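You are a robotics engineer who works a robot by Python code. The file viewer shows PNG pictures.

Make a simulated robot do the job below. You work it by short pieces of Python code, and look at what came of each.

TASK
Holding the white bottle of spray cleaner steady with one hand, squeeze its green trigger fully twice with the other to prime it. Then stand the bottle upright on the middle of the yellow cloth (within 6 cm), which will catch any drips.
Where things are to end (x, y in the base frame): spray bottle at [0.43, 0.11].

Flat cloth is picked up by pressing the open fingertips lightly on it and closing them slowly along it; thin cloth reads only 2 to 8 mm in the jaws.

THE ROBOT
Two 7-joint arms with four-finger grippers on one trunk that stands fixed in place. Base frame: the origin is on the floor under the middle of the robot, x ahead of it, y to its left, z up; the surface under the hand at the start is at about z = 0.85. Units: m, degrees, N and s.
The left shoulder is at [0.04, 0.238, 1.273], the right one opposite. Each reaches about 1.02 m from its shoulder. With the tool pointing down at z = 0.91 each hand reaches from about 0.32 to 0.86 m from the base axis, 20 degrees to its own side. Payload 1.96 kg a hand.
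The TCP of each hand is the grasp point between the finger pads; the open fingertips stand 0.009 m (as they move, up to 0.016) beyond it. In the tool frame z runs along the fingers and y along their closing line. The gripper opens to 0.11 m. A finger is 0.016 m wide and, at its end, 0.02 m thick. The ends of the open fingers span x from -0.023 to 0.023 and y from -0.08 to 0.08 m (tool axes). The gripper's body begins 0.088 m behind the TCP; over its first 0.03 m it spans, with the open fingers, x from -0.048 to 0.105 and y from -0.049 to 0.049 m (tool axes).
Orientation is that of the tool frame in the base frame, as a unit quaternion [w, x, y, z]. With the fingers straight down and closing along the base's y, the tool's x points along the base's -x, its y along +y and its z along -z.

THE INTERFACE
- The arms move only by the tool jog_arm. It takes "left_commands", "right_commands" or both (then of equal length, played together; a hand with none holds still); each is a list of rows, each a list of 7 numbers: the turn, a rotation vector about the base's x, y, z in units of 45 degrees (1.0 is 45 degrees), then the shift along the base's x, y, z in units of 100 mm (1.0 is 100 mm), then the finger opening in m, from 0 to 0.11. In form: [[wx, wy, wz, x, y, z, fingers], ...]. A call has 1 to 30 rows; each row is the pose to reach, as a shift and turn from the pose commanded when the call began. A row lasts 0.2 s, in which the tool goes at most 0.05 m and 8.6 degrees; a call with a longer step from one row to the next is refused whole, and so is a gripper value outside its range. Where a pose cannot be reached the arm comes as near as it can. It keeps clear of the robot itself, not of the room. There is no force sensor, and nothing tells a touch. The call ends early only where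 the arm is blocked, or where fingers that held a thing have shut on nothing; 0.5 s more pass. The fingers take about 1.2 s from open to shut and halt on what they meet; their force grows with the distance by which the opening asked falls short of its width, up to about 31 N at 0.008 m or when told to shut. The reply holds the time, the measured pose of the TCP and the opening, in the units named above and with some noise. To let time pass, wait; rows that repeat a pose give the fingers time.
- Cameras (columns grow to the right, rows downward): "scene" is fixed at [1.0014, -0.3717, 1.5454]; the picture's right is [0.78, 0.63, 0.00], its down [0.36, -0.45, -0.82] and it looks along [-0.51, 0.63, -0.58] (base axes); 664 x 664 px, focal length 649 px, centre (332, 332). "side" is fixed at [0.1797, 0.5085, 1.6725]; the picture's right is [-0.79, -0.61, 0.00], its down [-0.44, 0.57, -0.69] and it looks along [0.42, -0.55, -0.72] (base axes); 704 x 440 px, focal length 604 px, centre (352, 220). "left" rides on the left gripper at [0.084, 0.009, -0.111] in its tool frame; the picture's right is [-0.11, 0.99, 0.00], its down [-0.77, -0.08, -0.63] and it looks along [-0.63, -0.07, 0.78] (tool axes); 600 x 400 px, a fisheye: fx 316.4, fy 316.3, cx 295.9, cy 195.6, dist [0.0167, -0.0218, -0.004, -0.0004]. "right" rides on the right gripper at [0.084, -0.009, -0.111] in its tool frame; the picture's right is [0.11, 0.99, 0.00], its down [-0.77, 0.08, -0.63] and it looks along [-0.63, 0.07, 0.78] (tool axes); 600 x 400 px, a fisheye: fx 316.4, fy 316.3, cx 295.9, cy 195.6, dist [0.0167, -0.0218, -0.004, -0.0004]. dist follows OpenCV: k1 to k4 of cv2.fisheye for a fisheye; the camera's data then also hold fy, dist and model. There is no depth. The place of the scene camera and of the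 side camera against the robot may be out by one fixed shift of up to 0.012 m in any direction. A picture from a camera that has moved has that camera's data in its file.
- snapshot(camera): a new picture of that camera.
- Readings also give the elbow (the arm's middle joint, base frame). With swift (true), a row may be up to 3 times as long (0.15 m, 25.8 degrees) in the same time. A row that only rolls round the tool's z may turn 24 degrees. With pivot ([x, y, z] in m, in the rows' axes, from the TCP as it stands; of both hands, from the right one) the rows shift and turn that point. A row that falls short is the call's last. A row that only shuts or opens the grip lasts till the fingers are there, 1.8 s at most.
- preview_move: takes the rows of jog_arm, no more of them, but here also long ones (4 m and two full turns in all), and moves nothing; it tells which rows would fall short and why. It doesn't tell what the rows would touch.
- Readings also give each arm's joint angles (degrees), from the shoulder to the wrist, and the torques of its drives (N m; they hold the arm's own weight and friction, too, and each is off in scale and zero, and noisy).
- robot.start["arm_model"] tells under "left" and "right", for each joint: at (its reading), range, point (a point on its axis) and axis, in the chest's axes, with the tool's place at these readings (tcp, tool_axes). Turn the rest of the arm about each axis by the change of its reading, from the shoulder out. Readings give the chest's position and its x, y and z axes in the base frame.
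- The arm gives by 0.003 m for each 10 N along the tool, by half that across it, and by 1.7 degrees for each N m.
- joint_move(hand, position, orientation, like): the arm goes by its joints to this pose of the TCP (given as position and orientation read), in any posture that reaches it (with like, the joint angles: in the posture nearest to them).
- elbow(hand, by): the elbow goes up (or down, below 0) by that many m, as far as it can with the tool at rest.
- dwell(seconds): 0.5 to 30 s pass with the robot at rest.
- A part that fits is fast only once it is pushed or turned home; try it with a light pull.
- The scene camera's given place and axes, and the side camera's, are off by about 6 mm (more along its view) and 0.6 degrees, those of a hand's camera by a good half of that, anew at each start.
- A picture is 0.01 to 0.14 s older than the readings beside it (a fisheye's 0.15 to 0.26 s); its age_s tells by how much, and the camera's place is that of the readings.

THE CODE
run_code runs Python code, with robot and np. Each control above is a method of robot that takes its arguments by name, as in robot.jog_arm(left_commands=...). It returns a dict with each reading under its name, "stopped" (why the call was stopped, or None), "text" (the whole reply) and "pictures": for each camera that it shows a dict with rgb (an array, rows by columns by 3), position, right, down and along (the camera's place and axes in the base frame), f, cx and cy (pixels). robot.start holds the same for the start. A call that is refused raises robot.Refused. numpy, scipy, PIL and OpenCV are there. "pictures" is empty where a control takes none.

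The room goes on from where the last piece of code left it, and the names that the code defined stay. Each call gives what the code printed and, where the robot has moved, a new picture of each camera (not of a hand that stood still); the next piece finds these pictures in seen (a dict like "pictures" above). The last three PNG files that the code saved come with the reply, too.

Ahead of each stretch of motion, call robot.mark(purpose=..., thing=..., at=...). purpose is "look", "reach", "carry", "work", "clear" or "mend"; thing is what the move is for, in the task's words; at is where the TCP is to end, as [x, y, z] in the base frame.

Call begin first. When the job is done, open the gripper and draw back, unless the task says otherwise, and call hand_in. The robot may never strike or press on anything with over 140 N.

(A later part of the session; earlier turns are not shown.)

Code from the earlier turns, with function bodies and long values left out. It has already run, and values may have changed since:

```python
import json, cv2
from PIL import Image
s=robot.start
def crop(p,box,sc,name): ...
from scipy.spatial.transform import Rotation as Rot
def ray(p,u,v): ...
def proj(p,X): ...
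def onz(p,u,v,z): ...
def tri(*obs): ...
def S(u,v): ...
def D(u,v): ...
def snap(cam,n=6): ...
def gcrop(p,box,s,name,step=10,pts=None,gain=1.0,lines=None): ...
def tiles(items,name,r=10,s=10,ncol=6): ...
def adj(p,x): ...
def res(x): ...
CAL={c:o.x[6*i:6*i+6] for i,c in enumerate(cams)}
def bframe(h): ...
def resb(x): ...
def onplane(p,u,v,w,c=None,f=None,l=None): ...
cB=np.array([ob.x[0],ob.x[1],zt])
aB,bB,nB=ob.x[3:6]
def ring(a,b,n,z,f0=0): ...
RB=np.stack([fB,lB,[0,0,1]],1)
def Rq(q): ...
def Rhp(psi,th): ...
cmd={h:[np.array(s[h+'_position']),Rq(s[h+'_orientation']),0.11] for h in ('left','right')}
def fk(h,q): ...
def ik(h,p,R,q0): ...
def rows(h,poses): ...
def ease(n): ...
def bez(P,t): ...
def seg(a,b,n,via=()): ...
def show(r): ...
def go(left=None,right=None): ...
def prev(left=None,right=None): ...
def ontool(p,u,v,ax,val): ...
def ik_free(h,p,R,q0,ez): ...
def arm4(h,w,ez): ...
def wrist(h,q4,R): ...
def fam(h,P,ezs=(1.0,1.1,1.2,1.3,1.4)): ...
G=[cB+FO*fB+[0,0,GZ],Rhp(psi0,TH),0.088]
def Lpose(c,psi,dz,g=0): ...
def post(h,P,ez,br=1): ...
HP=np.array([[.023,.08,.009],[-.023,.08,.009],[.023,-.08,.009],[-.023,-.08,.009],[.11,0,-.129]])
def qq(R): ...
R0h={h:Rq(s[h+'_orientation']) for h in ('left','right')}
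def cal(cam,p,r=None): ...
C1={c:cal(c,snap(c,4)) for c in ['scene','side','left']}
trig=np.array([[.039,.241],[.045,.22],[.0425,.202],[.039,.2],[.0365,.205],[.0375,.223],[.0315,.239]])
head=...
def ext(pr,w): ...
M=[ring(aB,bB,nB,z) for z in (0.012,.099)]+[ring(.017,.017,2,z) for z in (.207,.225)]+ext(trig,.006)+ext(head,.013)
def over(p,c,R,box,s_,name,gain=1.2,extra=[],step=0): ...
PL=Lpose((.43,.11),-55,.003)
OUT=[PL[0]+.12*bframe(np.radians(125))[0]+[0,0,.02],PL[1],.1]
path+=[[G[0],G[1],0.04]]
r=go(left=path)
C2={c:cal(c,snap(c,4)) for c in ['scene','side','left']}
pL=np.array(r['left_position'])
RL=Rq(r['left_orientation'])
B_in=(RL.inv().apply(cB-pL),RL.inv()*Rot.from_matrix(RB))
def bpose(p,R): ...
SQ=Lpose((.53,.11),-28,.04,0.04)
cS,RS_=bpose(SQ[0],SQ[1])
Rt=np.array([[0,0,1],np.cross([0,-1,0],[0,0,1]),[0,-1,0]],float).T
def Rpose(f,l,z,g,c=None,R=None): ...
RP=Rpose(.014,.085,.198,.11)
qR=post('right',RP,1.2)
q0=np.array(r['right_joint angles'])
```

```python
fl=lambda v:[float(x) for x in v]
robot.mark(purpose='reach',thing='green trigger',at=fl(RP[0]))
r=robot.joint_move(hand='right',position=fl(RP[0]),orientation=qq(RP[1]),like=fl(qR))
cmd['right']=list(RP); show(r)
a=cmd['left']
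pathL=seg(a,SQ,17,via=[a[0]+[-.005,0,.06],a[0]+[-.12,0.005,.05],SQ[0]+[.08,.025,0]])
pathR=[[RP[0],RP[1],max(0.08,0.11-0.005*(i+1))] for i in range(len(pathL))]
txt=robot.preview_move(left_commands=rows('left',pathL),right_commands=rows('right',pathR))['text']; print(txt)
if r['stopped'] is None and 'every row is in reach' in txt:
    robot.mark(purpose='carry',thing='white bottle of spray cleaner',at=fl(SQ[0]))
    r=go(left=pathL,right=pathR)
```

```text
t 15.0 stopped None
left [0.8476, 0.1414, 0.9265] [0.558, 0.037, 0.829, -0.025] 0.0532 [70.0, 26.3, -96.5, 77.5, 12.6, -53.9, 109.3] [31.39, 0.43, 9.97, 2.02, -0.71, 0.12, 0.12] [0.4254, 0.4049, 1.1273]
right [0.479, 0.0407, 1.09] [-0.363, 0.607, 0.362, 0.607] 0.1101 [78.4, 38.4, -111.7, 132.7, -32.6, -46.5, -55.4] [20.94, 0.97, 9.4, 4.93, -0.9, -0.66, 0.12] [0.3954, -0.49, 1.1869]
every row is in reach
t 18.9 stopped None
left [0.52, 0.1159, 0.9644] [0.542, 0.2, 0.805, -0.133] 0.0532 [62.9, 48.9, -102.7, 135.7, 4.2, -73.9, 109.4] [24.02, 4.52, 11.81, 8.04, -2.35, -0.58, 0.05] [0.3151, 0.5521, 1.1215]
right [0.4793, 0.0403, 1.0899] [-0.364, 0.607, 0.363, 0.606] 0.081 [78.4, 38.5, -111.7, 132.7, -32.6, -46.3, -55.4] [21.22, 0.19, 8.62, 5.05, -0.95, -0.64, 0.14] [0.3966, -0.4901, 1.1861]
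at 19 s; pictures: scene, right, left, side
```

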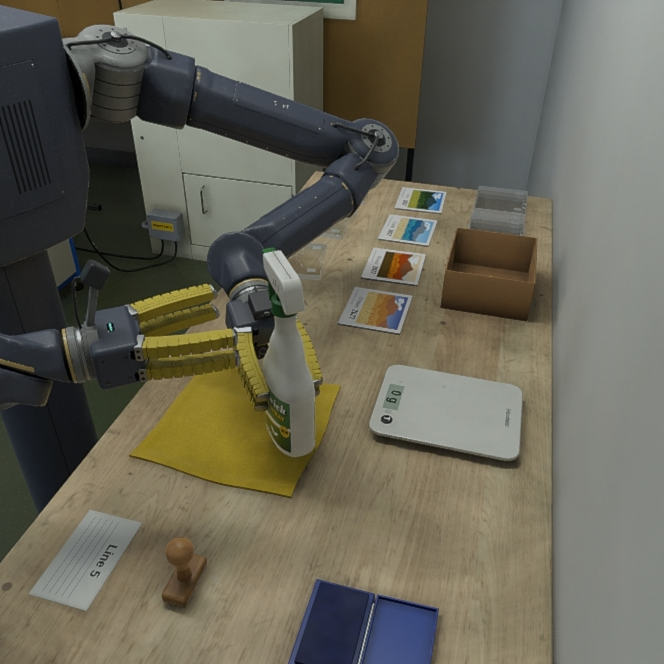

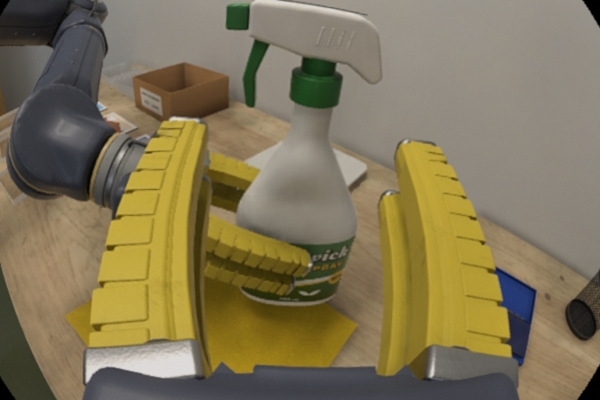

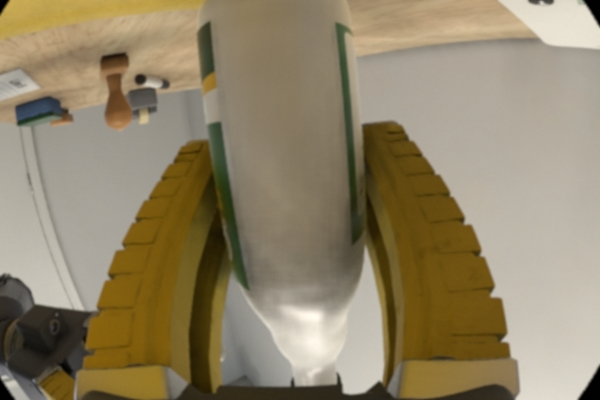

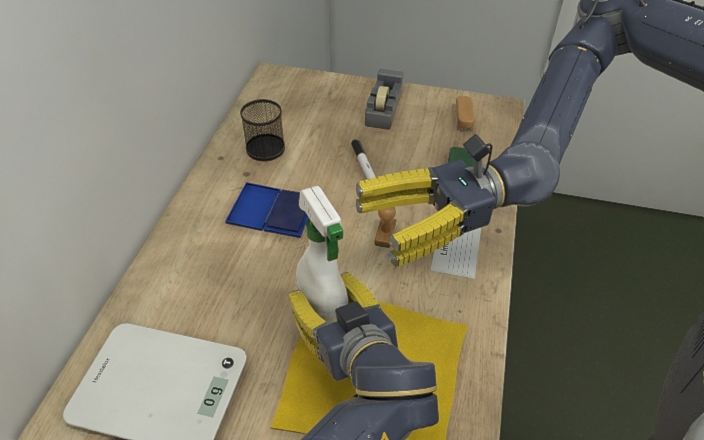

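```python
C3={c:cal(c,snap(c,5)) for c in ['scene','side','left','right']}
c3,R3=bpose(np.array(r['left_position']),Rq(r['left_orientation']))
print(c3,R3,cS)
pR=np.array(r['right_position']); RR=Rq(r['right_orientation'])
def tipsq(p,R,g,z=.013):
    return [p+R.apply(np.array([[x0,sy*g/2,z],[x1,sy*g/2,z],[x1,sy*(g/2+.02),z],[x0,sy*(g/2+.02),z],[x0,sy*g/2,z]])) for sy in(1,-1) for x0,x1 in((.007,.023),(-.007,-.023))]
ex=tipsq(pR,RR,.081)
over(C3['right'],c3,R3,(160,0,450,220),4,'a.png',1.1,extra=ex,step=20)
over(C3['scene'],c3,R3,(170,235,330,400),6,'b.png',1.3,extra=ex)
over(C3['side'],c3,R3,(285,165,425,305),7,'c.png',1.1,extra=ex)
```

```text
[0.53   0.1112 0.8905] [[-0.8824 -0.4705  0.0008]
 [ 0.4705 -0.8824 -0.0054]
 [ 0.0033 -0.0043  1.    ]] [0.5312 0.1097 0.8916]
at 19 s; pictures: a.png, b.png, c.png
```

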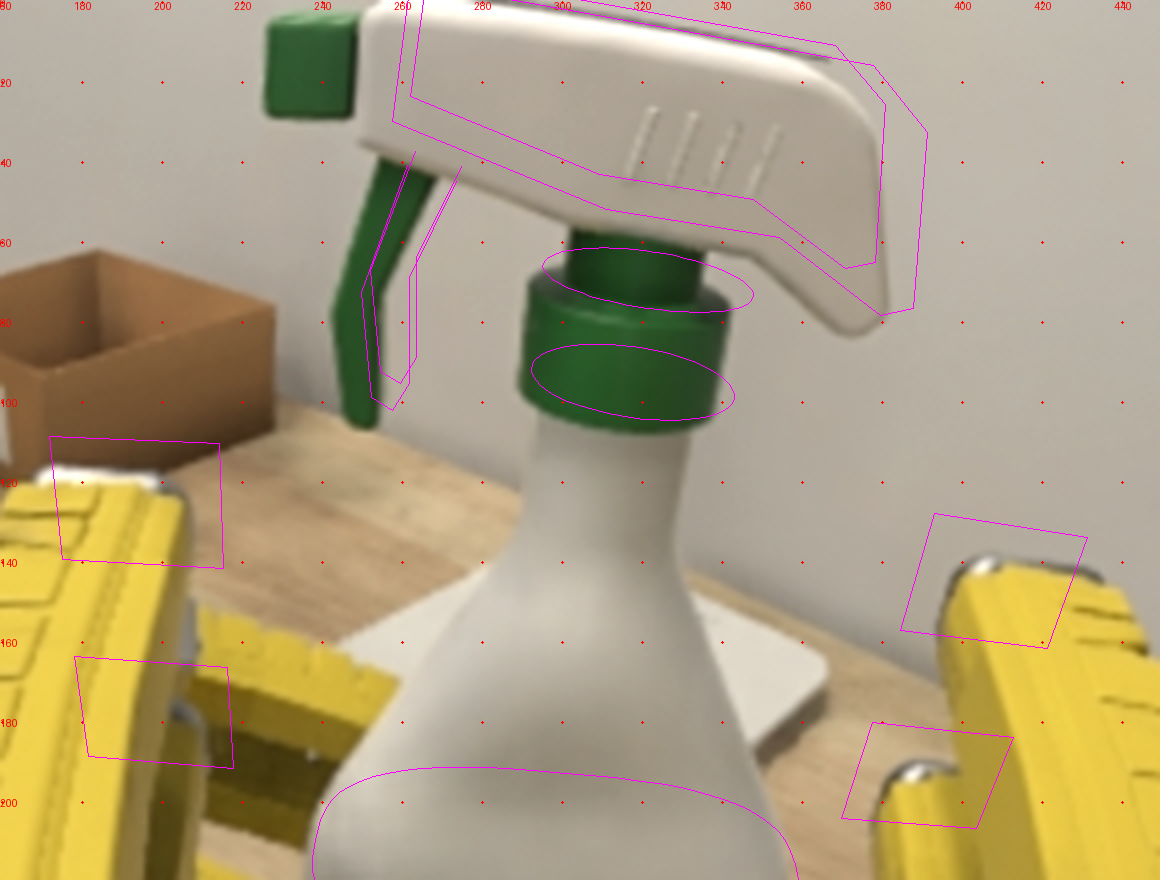

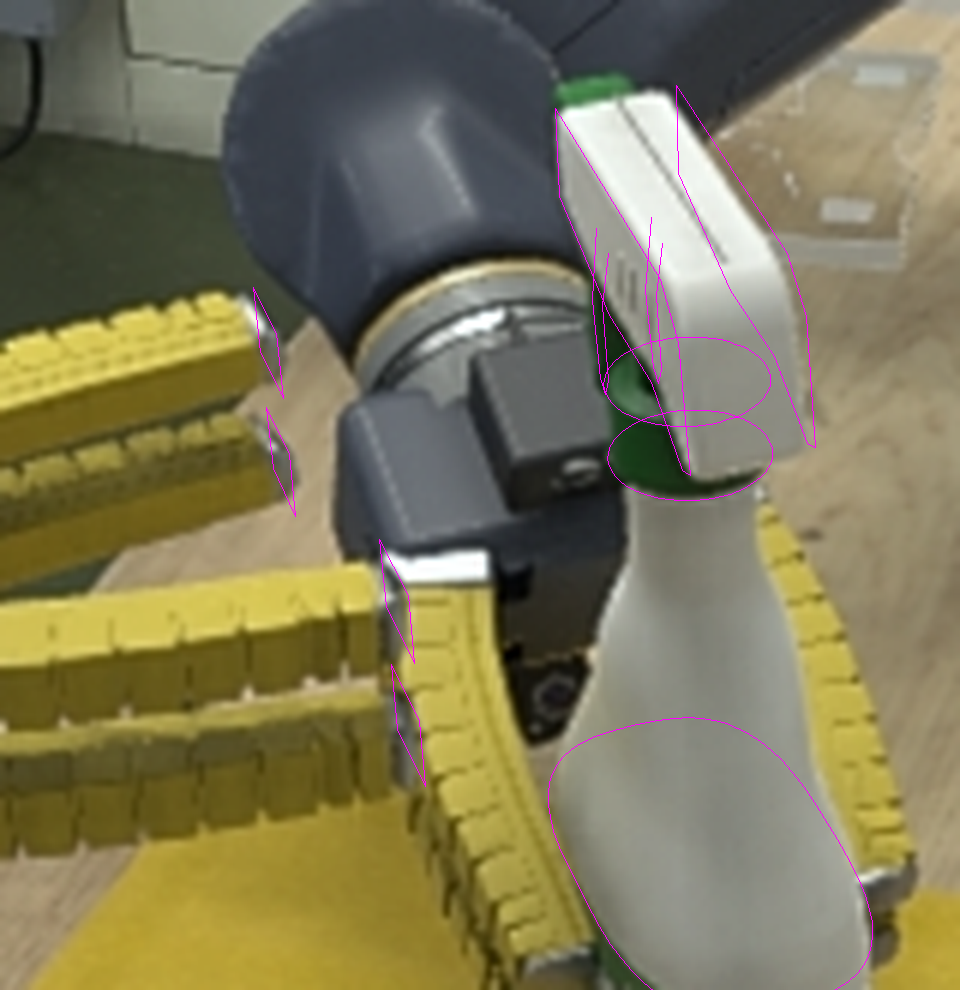

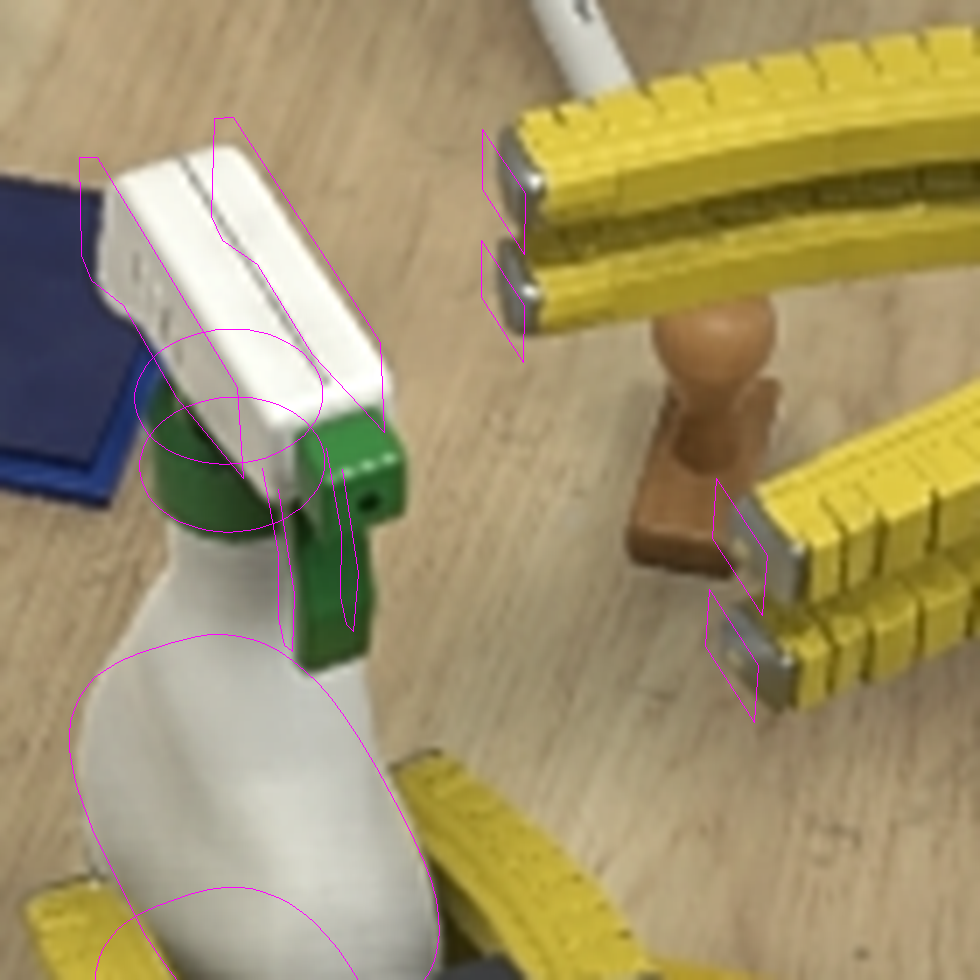

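```python
def Z(box,s_): return lambda x,y:(box[0]+x/s_-.5,box[1]+y/s_-.5)
zr=Z((160,0),4); zs=Z((170,235),6); zd=Z((285,165),7)
tb=lambda X:(X-c3)@R3
print('TCP in bottle',tb(pR),'tool axes',(R3.T@RR.as_matrix()).round(3))
for nm,ob_ in [('lf',[(C3['scene'],*zs(618,99)),(C3['side'],*zd(328,383))]),('lb',[(C3['scene'],*zs(726,262)),(C3['side'],*zd(182,157))]),
 ('n1',[(C3['scene'],*zs(557,83)),(C3['side'],*zd(403,457)),(C3['right'],*zr(268,24))]),
 ('n1b',[(C3['side'],*zd(405,511)),(C3['right'],*zr(264,119))]),
 ('tip',[(C3['side'],*zd(368,657)),(C3['right'],*zr(349,427))])]:
    X,e=tri(*ob_); print(nm,tb(X),e)
for nm,ob_ in [('rear upper tip top',[(C3['scene'],*zs(386,572)),(C3['side'],*zd(527,160)),(C3['right'],*zr(1030,556))]),('front upper tip top',[(C3['scene'],*zs(252,316)),(C3['side'],*zd(778,520)),(C3['right'],*zr(100,468))]),
   ('rear upper glint',[(C3['side'],*zd(538,182)),(C3['right'],*zr(985,565))]),('rear lower glint',[(C3['side'],*zd(530,293)),(C3['right'],*zr(915,772))])]:
    X,e=tri(*ob_); print(nm,RR.inv().apply(X-pR),e)
for nm,x,y,w in [('trig top',381,160,.006),('knee',332,312,.006),('tip front',344,415,.006),('tip',360,431,.006),('tip back',379,415,.006),('head fb',358,146,.012),('head b1',570,228,.012),('head b2',755,260,.012),('tail low',853,338,.01),('tail back',888,310,.005),
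   ('collar back top',732,304,0),('collar back bot',714,412,0),('collar front top',528,282,0),('collar front bot',517,388,0),('neck b',683,490,0),('neck b',677,555,0),('sh b',697,603,0),('sh b',720,665,0),('sh b',747,742,0),('sh b',780,830,0),
   ('neck f',530,470,0),('neck f',515,530,0),('sh f',480,575,0),('sh f',440,630,0),('sh f',400,688,0),('sh f',345,760,0)]:
    print(nm,onplane(C3['right'],*zr(x,y),w,c3,R3[:,0],R3[:,1]))
```

```text
TCP in bottle [0.012  0.0856 0.1998] tool axes [[ 0.001 -1.    -0.001]
 [-0.005  0.001 -1.   ]
 [ 1.     0.001 -0.005]]
lf [0.0431 0.0003 0.2683] [0.0016, 0.0016]
lb [-0.0219 -0.0002  0.2651] [0.0015, 0.0015]
n1 [0.0608 0.0073 0.2636] [0.0012, 0.001, 0.0013]
n1b [0.0597 0.0093 0.2484] [0.0009, 0.0009]
tip [0.0457 0.0075 0.1972] [0.0003, 0.0003]
rear upper tip top [0.0219 0.0509 0.0094] [0.002, 0.0015, 0.0011]
front upper tip top [ 0.0216 -0.0529  0.0087] [0.002, 0.0018, 0.0004]
rear upper glint [0.0198 0.046  0.0079] [0.0002, 0.0002]
rear lower glint [-0.0109  0.0466  0.0088] [0.0001, 0.0001]
trig top [0.0431 0.006  0.2417]
knee [0.0495 0.006  0.2164]
tip front [0.047  0.006  0.1986]
tip [0.0442 0.006  0.1959]
tip back [0.0412 0.006  0.199 ]
head fb [0.0459 0.012  0.2449]
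head b1 [0.014  0.012  0.2348]
head b2 [-0.0141  0.012   0.2333]
tail low [-0.0323  0.01    0.2225]
tail back [-0.0385  0.005   0.2267]
collar back top [-0.0141 -0.      0.2223]
collar back bot [-0.0143 -0.      0.2028]
collar front top [ 0.0191 -0.      0.2221]
collar front bot [ 0.019  -0.      0.2034]
neck b [-0.0114 -0.      0.1875]
neck b [-0.0125 -0.      0.1745]
sh b [-0.0178  0.      0.1649]
sh b [-0.0246  0.      0.1518]
sh b [-0.0335  0.      0.1342]
sh b [-0.0454 -0.      0.1118]
neck f [ 0.0154 -0.      0.1884]
neck f [ 0.0169 -0.      0.1765]
sh f [ 0.0223 -0.      0.1667]
sh f [ 0.0288 -0.      0.1542]
sh f [0.0358 0.     0.1402]
sh f [ 0.0463 -0.      0.1214]
at 19 s; pictures: none, as the robot has not moved
```

```python
offR=pR-cmd['right'][0]; print(offR)
RRc=cmd['right'][1]
def Tp(f,l,z,g): return [c3+R3@[f,l,z]-0.5*offR,RRc,g]
Z0=0.1945; L0=-0.003; FB=-0.0142
IN=Tp(.0172,L0,Z0,.08)
path=seg(cmd['right'],IN,7,via=[Tp(.0172,.05,Z0,0)[0]])
txt=robot.preview_move(right_commands=rows('right',path))['text']; print(txt)
if 'every row is in reach' in txt:
    robot.mark(purpose='reach',thing='green trigger',at=fl(IN[0]))
    r=go(right=path)
    C4={c:cal(c,snap(c,3)) for c in ['scene','side','right']}
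    print(tb(np.array(r['right_position'])))
    gcrop(C4['right'],(160,0,460,230),4,'a.png',step=20,gain=1.1)
    gcrop(C4['scene'],(200,235,360,400),6,'b.png',step=0,gain=1.3)
    gcrop(C4['side'],(275,165,415,305),7,'c.png',step=0,gain=1.1)
```

```text
[ 0.0007 -0.0008  0.0004]
every row is in reach
t 20.7 stopped None
left [0.5198, 0.1156, 0.9649] [0.543, 0.2, 0.804, -0.134] 0.0532 [62.9, 48.9, -102.7, 135.7, 4.3, -73.9, 109.4] [23.37, 5.47, 11.43, 7.34, -2.48, -0.44, 0.18] [0.3151, 0.5521, 1.1215]
right [0.5155, 0.1204, 1.0835] [-0.364, 0.607, 0.362, 0.607] 0.081 [78.3, 26.6, -109.2, 122.6, -27.2, -47.7, -55.4] [22.61, 0.13, 10.54, 3.98, -0.92, -0.58, 0.05] [0.4359, -0.4066, 1.1764]
[ 0.0177 -0.0021  0.193 ]
at 21 s; pictures: scene, right, side, a.png, b.png, c.png
```

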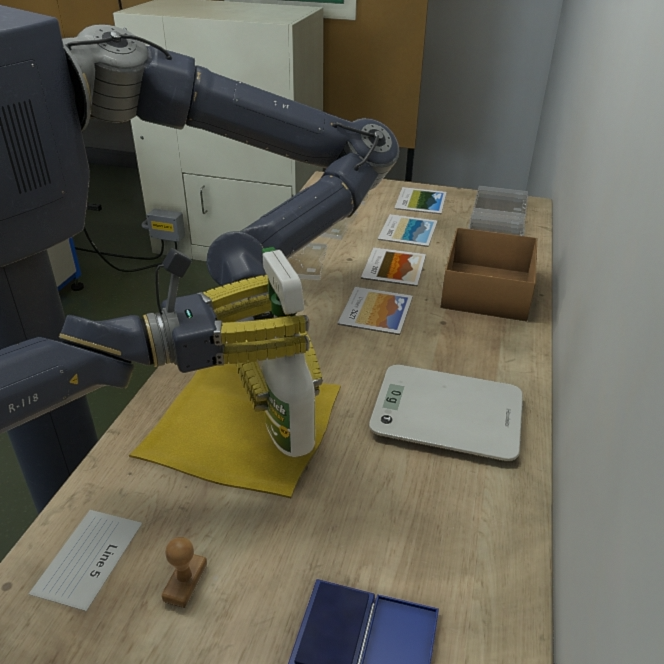

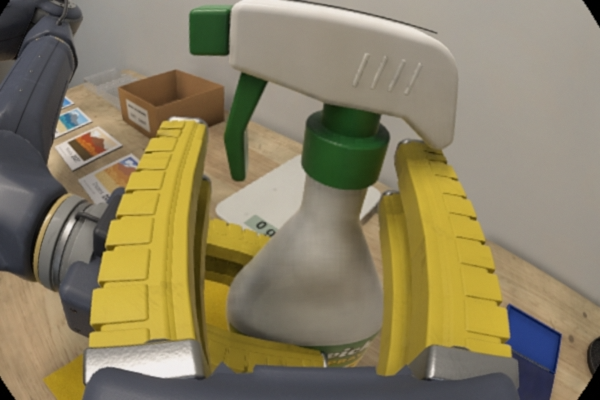

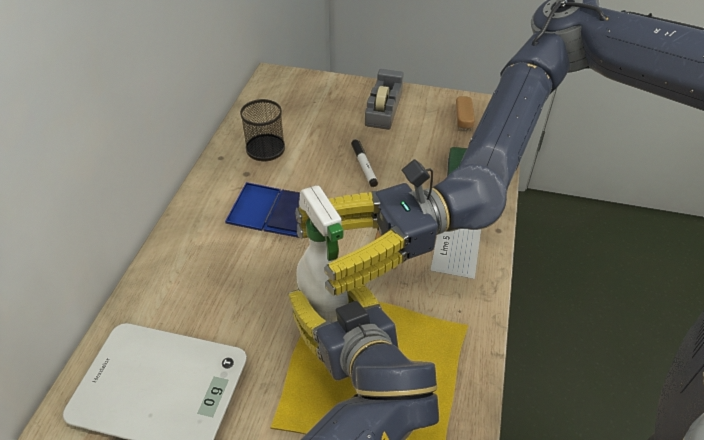

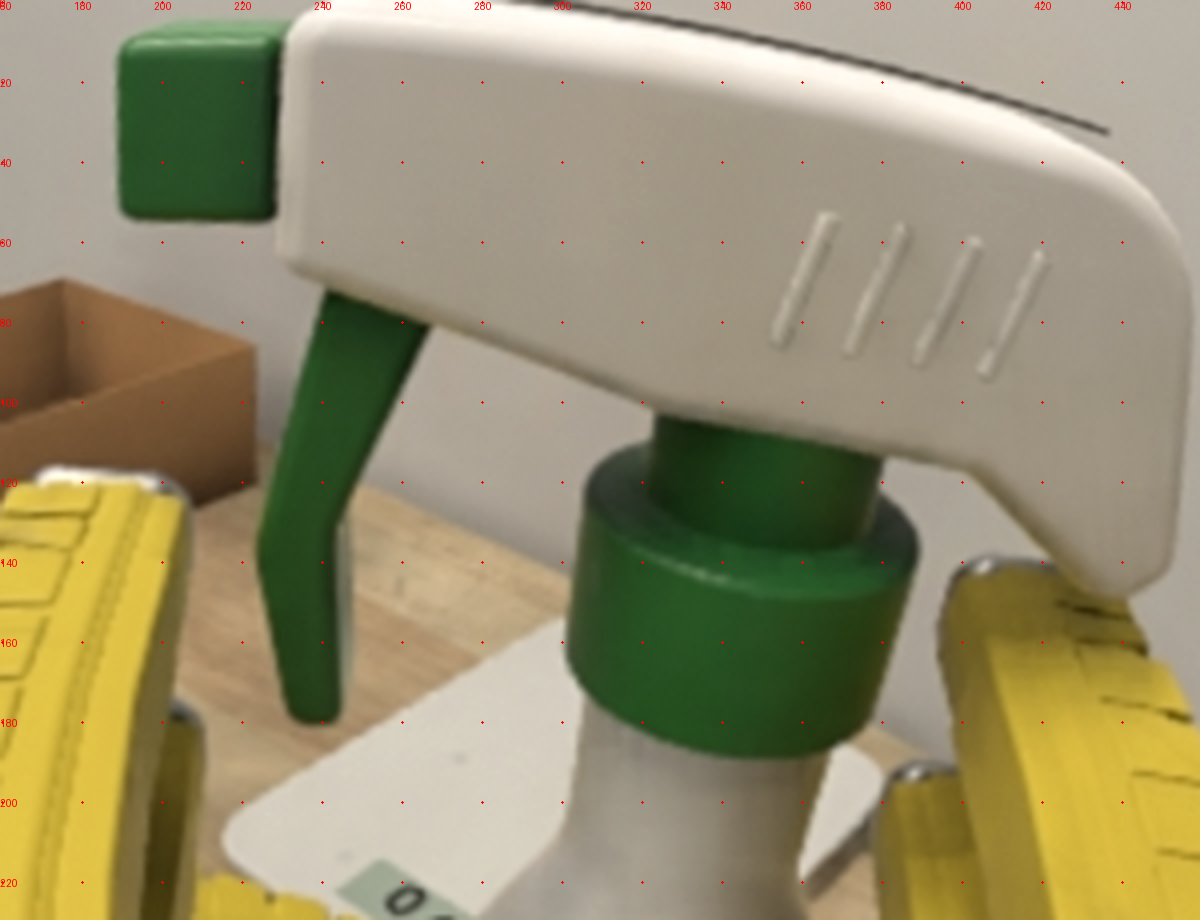

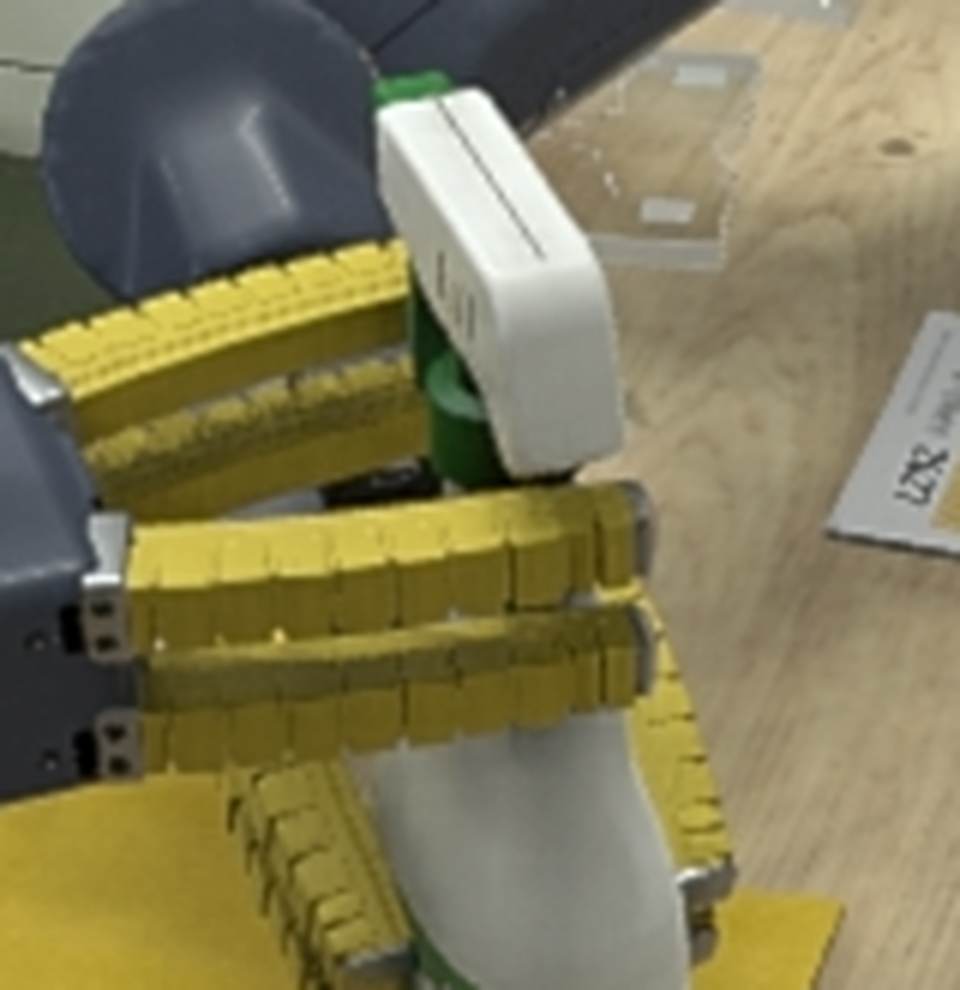

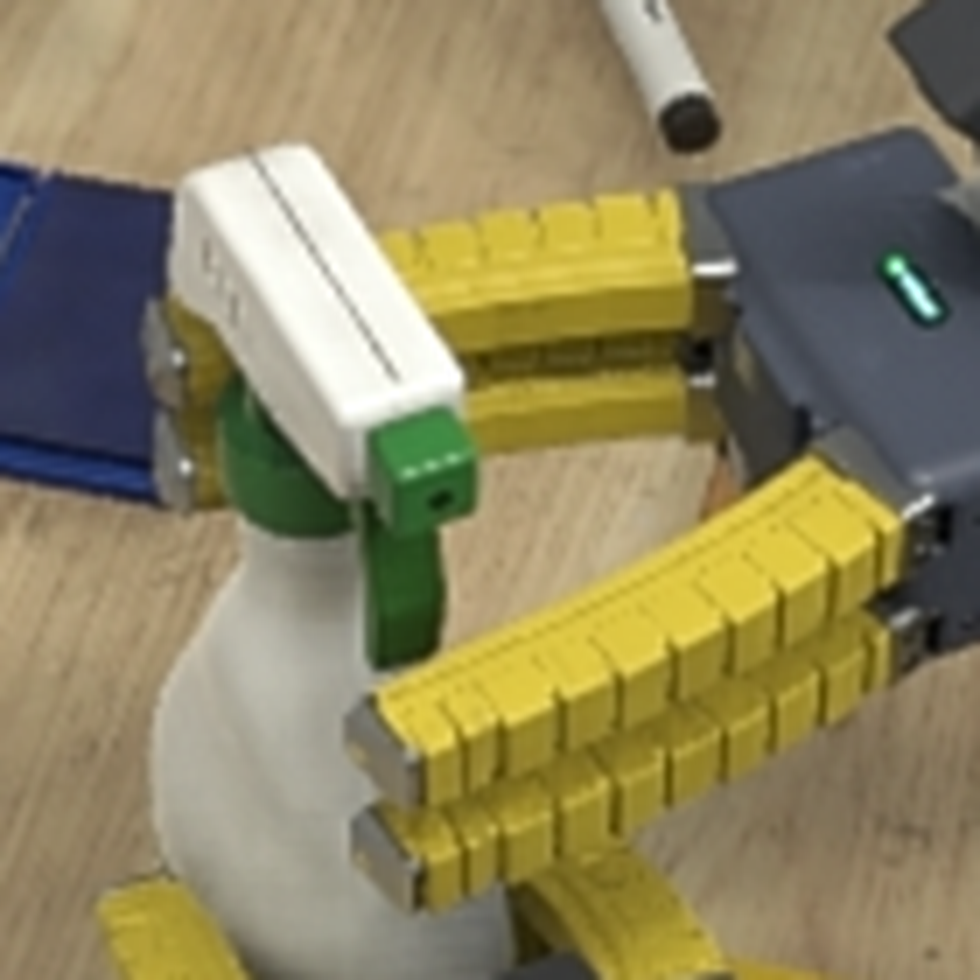

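```python
pR=np.array(r['right_position']); RR=Rq(r['right_orientation'])
for nm,x,y,z in [('front finger in',192,540,.006),('rear finger in',938,630,.006),('front lower',208,760,.006),('rear lower',872,820,.006),('knee',257,545,-.0085),('tip front',285,712,-.0085),('tip',312,725,-.0085),('trig top',326,290,-.0085),('collar back top',919,555,-.003),('collar back bot',878,712,-.003),('tail',1120,598,-.013),('neck back',800,870,-.003)]:
    print(nm,ontool(C4['right'],*zr(x,y),2,z))
for nm,a_,b_ in [('n1b',(264,119),(120,219)),('tip',(360,431),(312,725)),('tail',(853,338),(1120,598)),('rib',(652,108),(826,217)),('trigtop',(381,160),(326,290))]:
    X,e=tri((C3['right'],*zr(*a_)),(C4['right'],*zr(*b_))); print(nm,RR.inv().apply(X-pR),e)
```

```text
front finger in [ 0.0165 -0.0418  0.006 ]
rear finger in [0.0141 0.0409 0.006 ]
front lower [-0.0136 -0.0415  0.006 ]
rear lower [-0.0142  0.0406  0.006 ]
knee [ 0.0245 -0.0317 -0.0085]
tip front [ 0.0054 -0.0292 -0.0085]
tip [ 0.004  -0.0264 -0.0085]
trig top [ 0.0497 -0.0257 -0.0085]
collar back top [ 0.0277  0.0325 -0.003 ]
collar back bot [ 0.0082  0.0332 -0.003 ]
tail [ 0.0313  0.0501 -0.013 ]
neck back [-0.0154  0.03   -0.003 ]
n1b [ 0.0542 -0.0443 -0.0055] [0.0005, 0.0005]
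tip [ 0.0015 -0.0269 -0.0052] [0.0, 0.0]
tail [ 0.0301  0.0504 -0.0119] [0.0007, 0.0007]
rib [ 0.0614  0.0136 -0.0121] [0.0002, 0.0002]
trigtop [ 0.0473 -0.0264 -0.0013] [0.0004, 0.0004]
at 21 s; pictures: none, as the robot has not moved
```

```python
F0=.0168
path=[Tp(f,L0,Z0,g) for f,g in [(.0170,.072),(F0,.065),(F0-.0003,.060),(F0-.0015,.056),(F0-.003,.052),(F0-.0045,.048),(F0-.006,.048)]]
robot.mark(purpose='work',thing='green trigger',at=fl(path[-1][0]))
r=go(right=path)
C5={c:cal(c,snap(c,3)) for c in ['side','right']}
print(tb(np.array(r['right_position'])))
gcrop(C5['right'],(160,0,460,230),4,'a.png',step=20,gain=1.1)
gcrop(C5['side'],(275,165,415,305),7,'c.png',step=0,gain=1.1)
```

```text
t 23.8 stopped None
left [0.5199, 0.1164, 0.965] [0.543, 0.203, 0.805, -0.13] 0.0527 [63.1, 48.9, -102.8, 135.8, 4.6, -74.1, 109.0] [21.83, 6.1, 10.1, 6.55, -2.05, -0.58, 0.42] [0.3203, 0.5515, 1.127]
right [0.5205, 0.1176, 1.0832] [-0.364, 0.607, 0.363, 0.606] 0.0517 [78.6, 27.3, -109.0, 122.2, -28.0, -46.2, -55.0] [25.35, 1.52, 11.96, 3.77, -1.25, -1.1, 0.11] [0.4382, -0.4133, 1.1815]
[ 0.012  -0.002   0.1927]
at 24 s; pictures: scene, right, side, a.png, c.png
```

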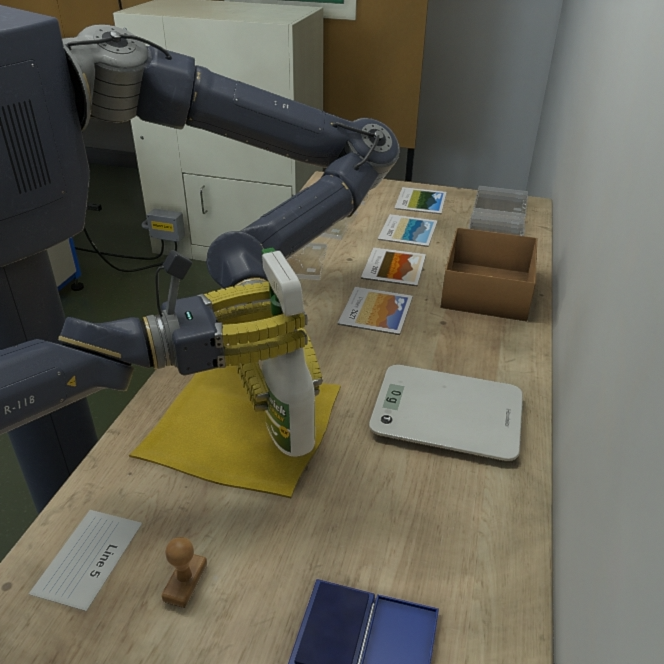

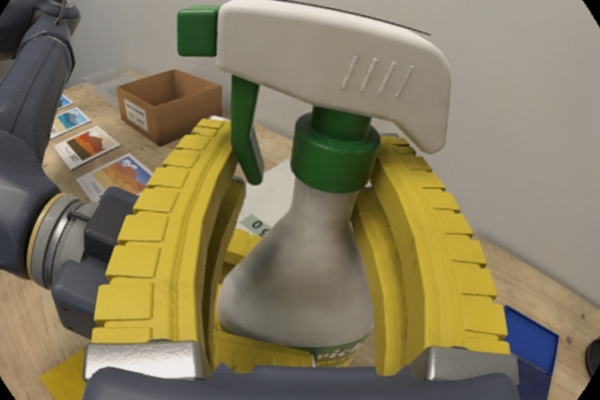

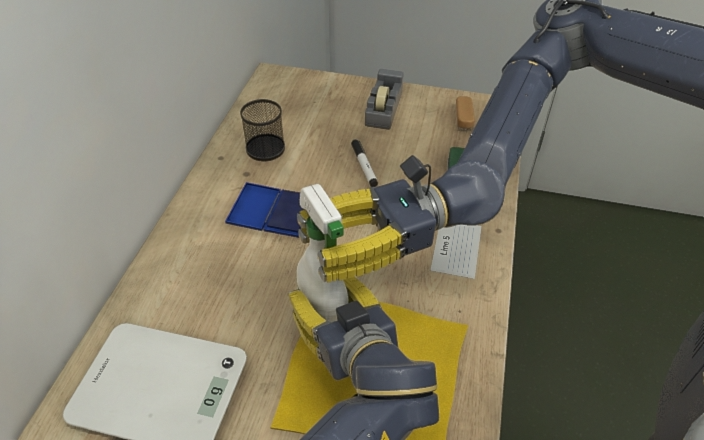

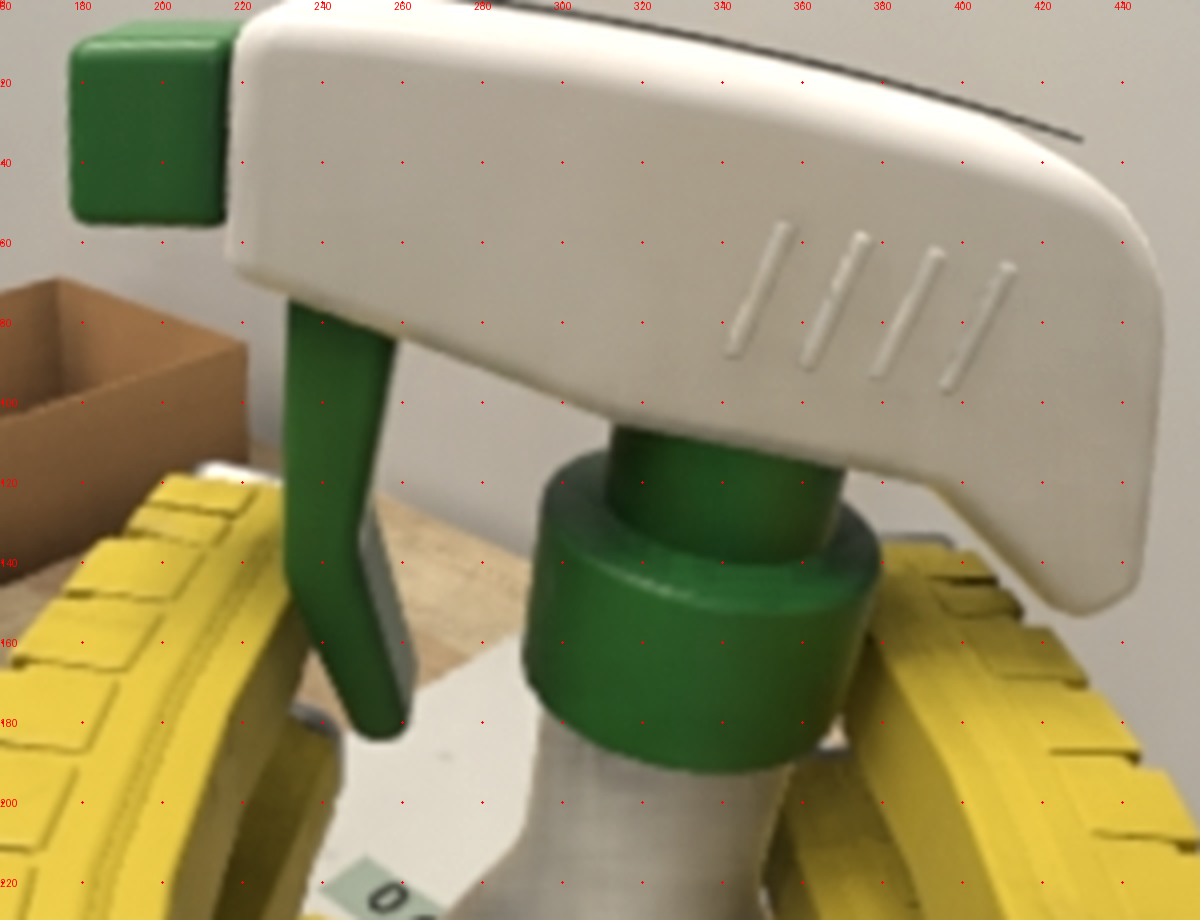

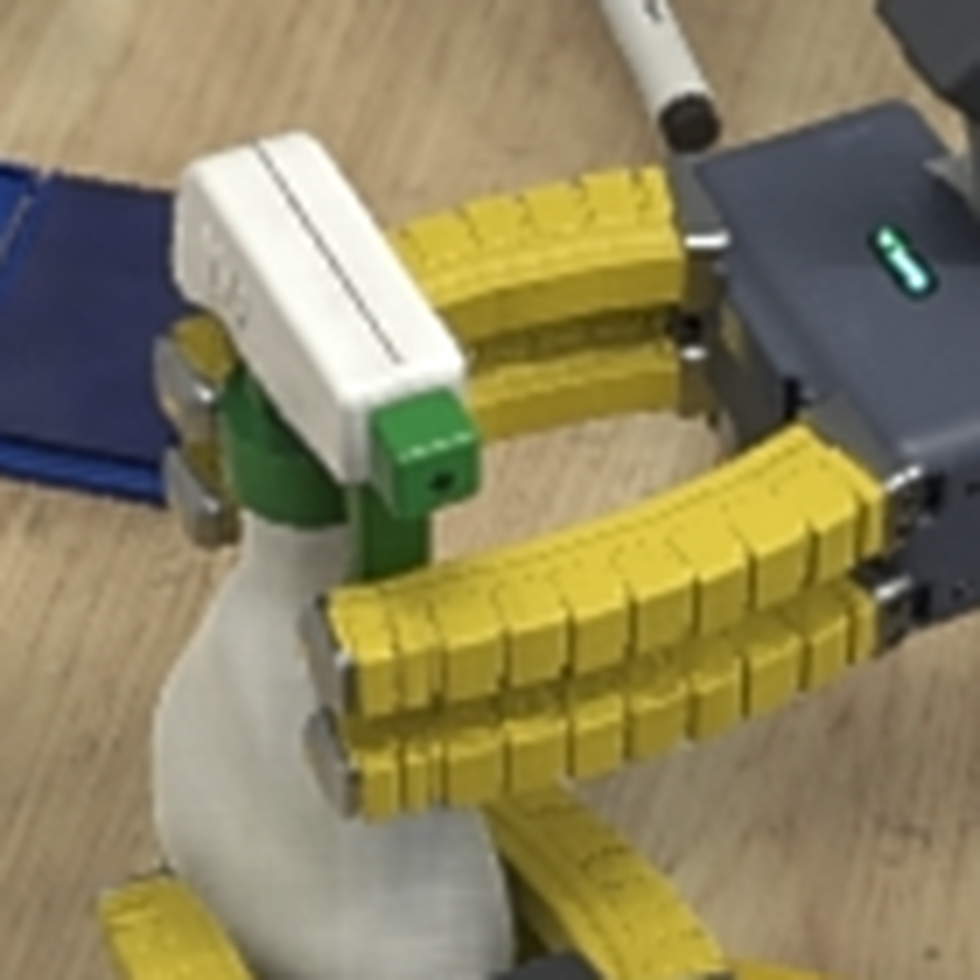

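```python
def trigang(p,z=-.008):
    global pR,RR
    a=p['rgb'].astype(float); g=(a[...,1]-a[...,0])/(a[...,1]+a[...,0]+1)
    pts=[]
    for v in range(86,114,2):
        row=g[v,222:275]; i=np.argmax(row>0.15)
        if i>0: u=222+i-1+(0.15-row[i-1])/(row[i]-row[i-1]); pts.append(ontool(p,u,v,2,z))
    pts=np.array(pts); k=np.polyfit(pts[:,0],pts[:,1],1); return round(float(np.degrees(np.arctan(k[0]))),1)
print('rest',trigang(C4['right']),'stage',trigang(C5['right']))
path=[Tp(f,L0,Z0,g) for f,g in [(F0-.0062,.043),(F0-.0068,.038),(F0-.0074,.033),(F0-.0078,.028)]]
robot.mark(purpose='work',thing='green trigger',at=fl(path[-1][0]))
r=go(right=path)
C6={c:cal(c,snap(c,3)) for c in ['side','right']}
print(tb(np.array(r['right_position'])),'angle',trigang(C6['right']))
gcrop(C6['right'],(160,0,460,260),4,'a.png',step=20,gain=1.1)
gcrop(C6['side'],(275,165,415,305),7,'c.png',step=0,gain=1.1)
```

```text
rest 13.6 stage 1.3
t 25.6 stopped None
left [0.5192, 0.1148, 0.965] [0.543, 0.204, 0.805, -0.127] 0.0534 [63.1, 48.7, -102.8, 136.0, 5.0, -74.8, 108.8] [22.09, 6.66, 10.12, 5.81, -1.9, -0.78, 0.69] [0.3174, 0.5512, 1.123]
right [0.5252, 0.1177, 1.0827] [-0.357, 0.608, 0.364, 0.609] 0.0489 [78.9, 27.1, -109.2, 121.9, -27.3, -46.8, -55.6] [24.79, 0.08, 11.94, 5.3, -1.33, -0.87, 0.45] [0.4399, -0.4096, 1.1847]
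[ 0.0079 -0.0043  0.1922] angle -4.6
at 26 s; pictures: scene, right, side, a.png, c.png
```

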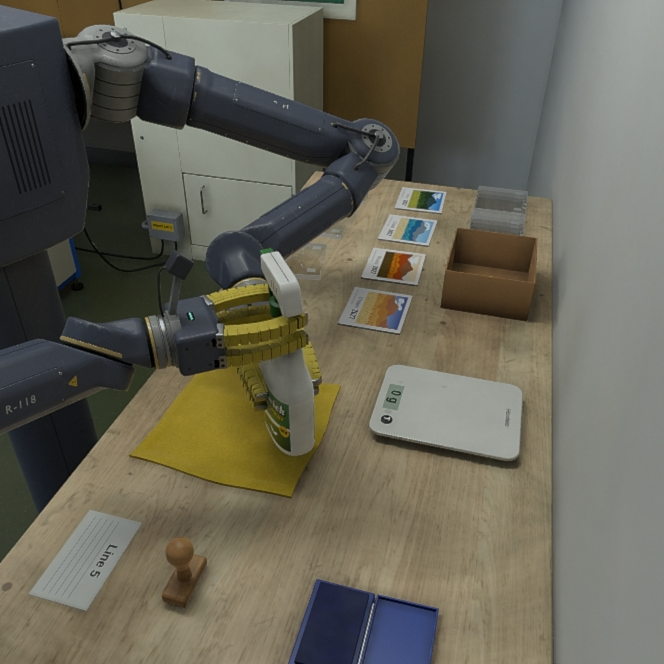

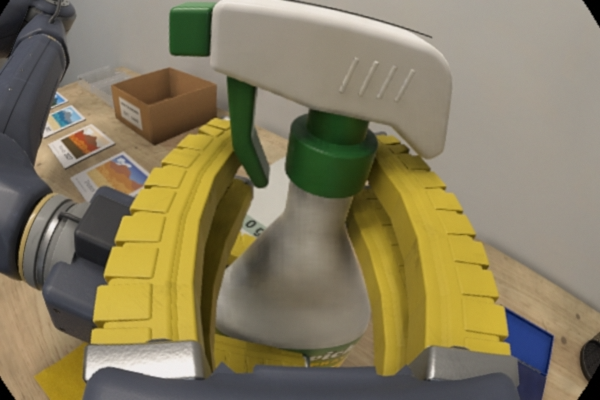

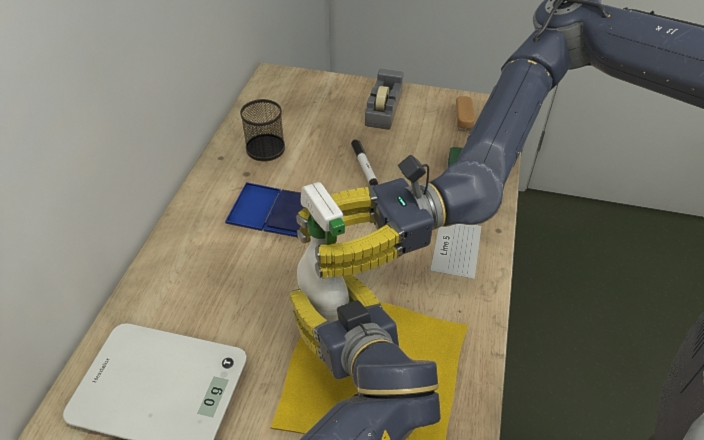

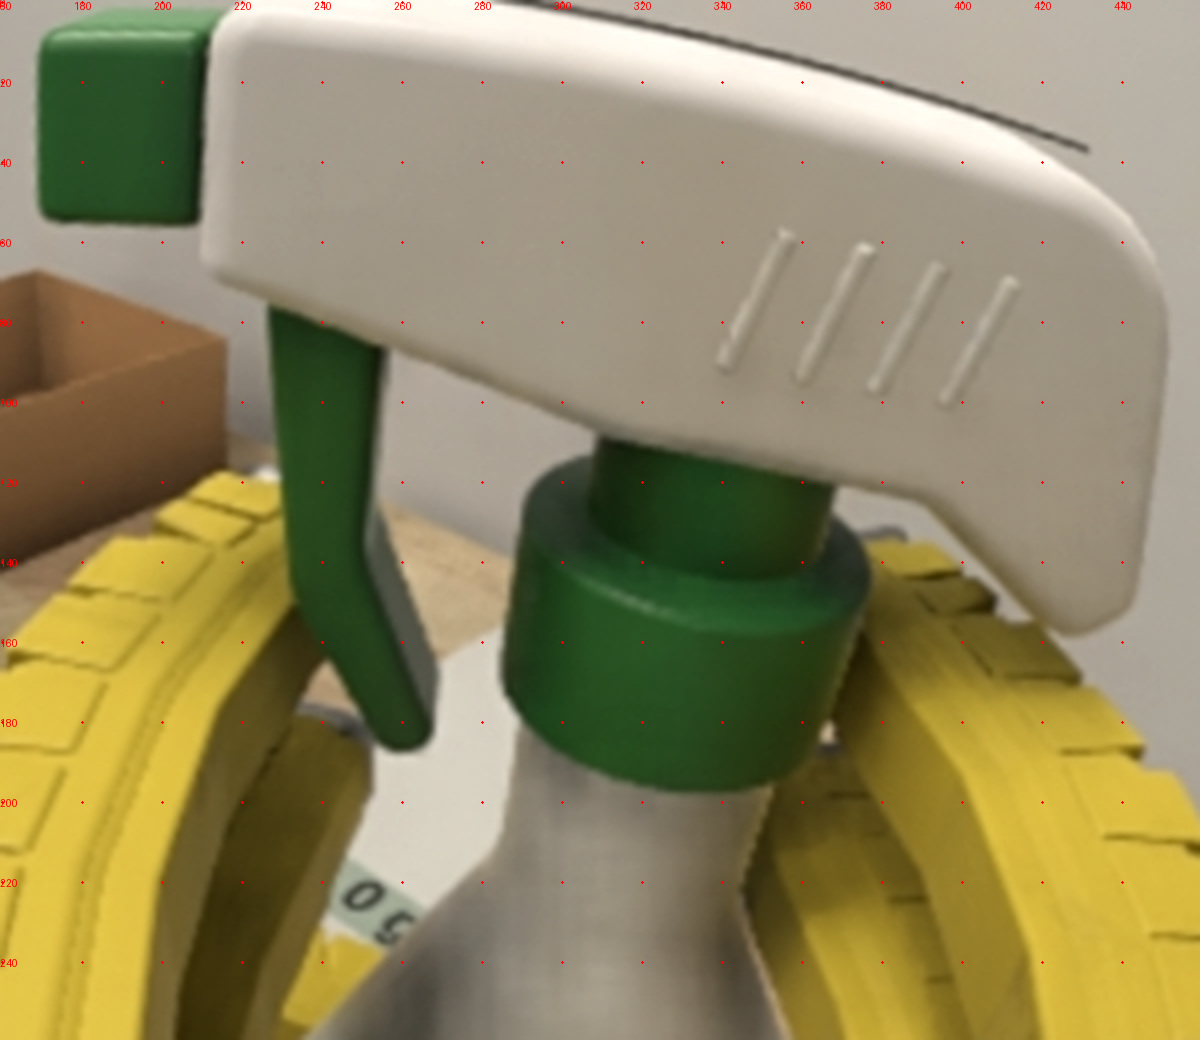

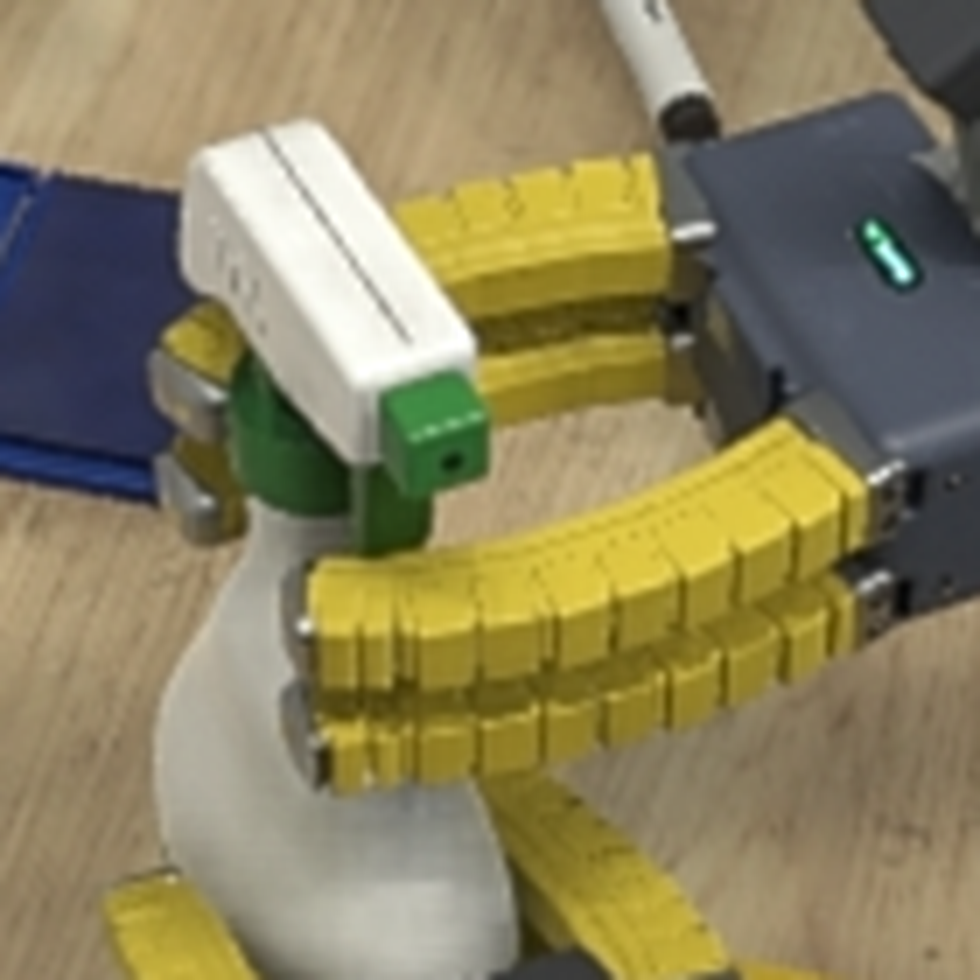

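```python
def ortho(p,pos,R,ax,val,a_rng,b_rng,res=0.0002):
    ia,ib={0:(1,2),2:(1,0)}[ax]
    A_,B_=np.meshgrid(np.arange(*a_rng,res),np.arange(*b_rng,res)[::-1])
    X=np.zeros(A_.shape+(3,)); X[...,ax]=val(B_) if callable(val) else val; X[...,ia]=A_; X[...,ib]=B_
    uv=proj(p,pos+R.apply(X.reshape(-1,3))).reshape(A_.shape+(2,)).astype(np.float32)
    return cv2.remap(p['rgb'],uv[...,0],uv[...,1],cv2.INTER_CUBIC)
def same(p): q=dict(C4['right']); q['rgb']=p['rgb']; return q
ims=[ortho(same(C['right']),pR,RR,0,lambda z:.023-.08*z,(-.07,.0),(-.095,.025),.00018) for C in (C4,C5,C6)]
Image.fromarray(np.hstack(ims)).save('a.png')
ims=[ortho(same(C['right']),pR,RR,2,z,(-.05,.035),(-.03,.075),.0002) for C,z in ((C4,-.0075),(C5,-.0085),(C6,-.012))]
Image.fromarray(np.hstack(ims)).save('b.png')
print([trigang(same(C['right']),z) for C,z in ((C4,-.0075),(C5,-.0085),(C6,-.012))])
```

```text
[13.6, 1.2, -4.0]
at 26 s; pictures: a.png, b.png
```

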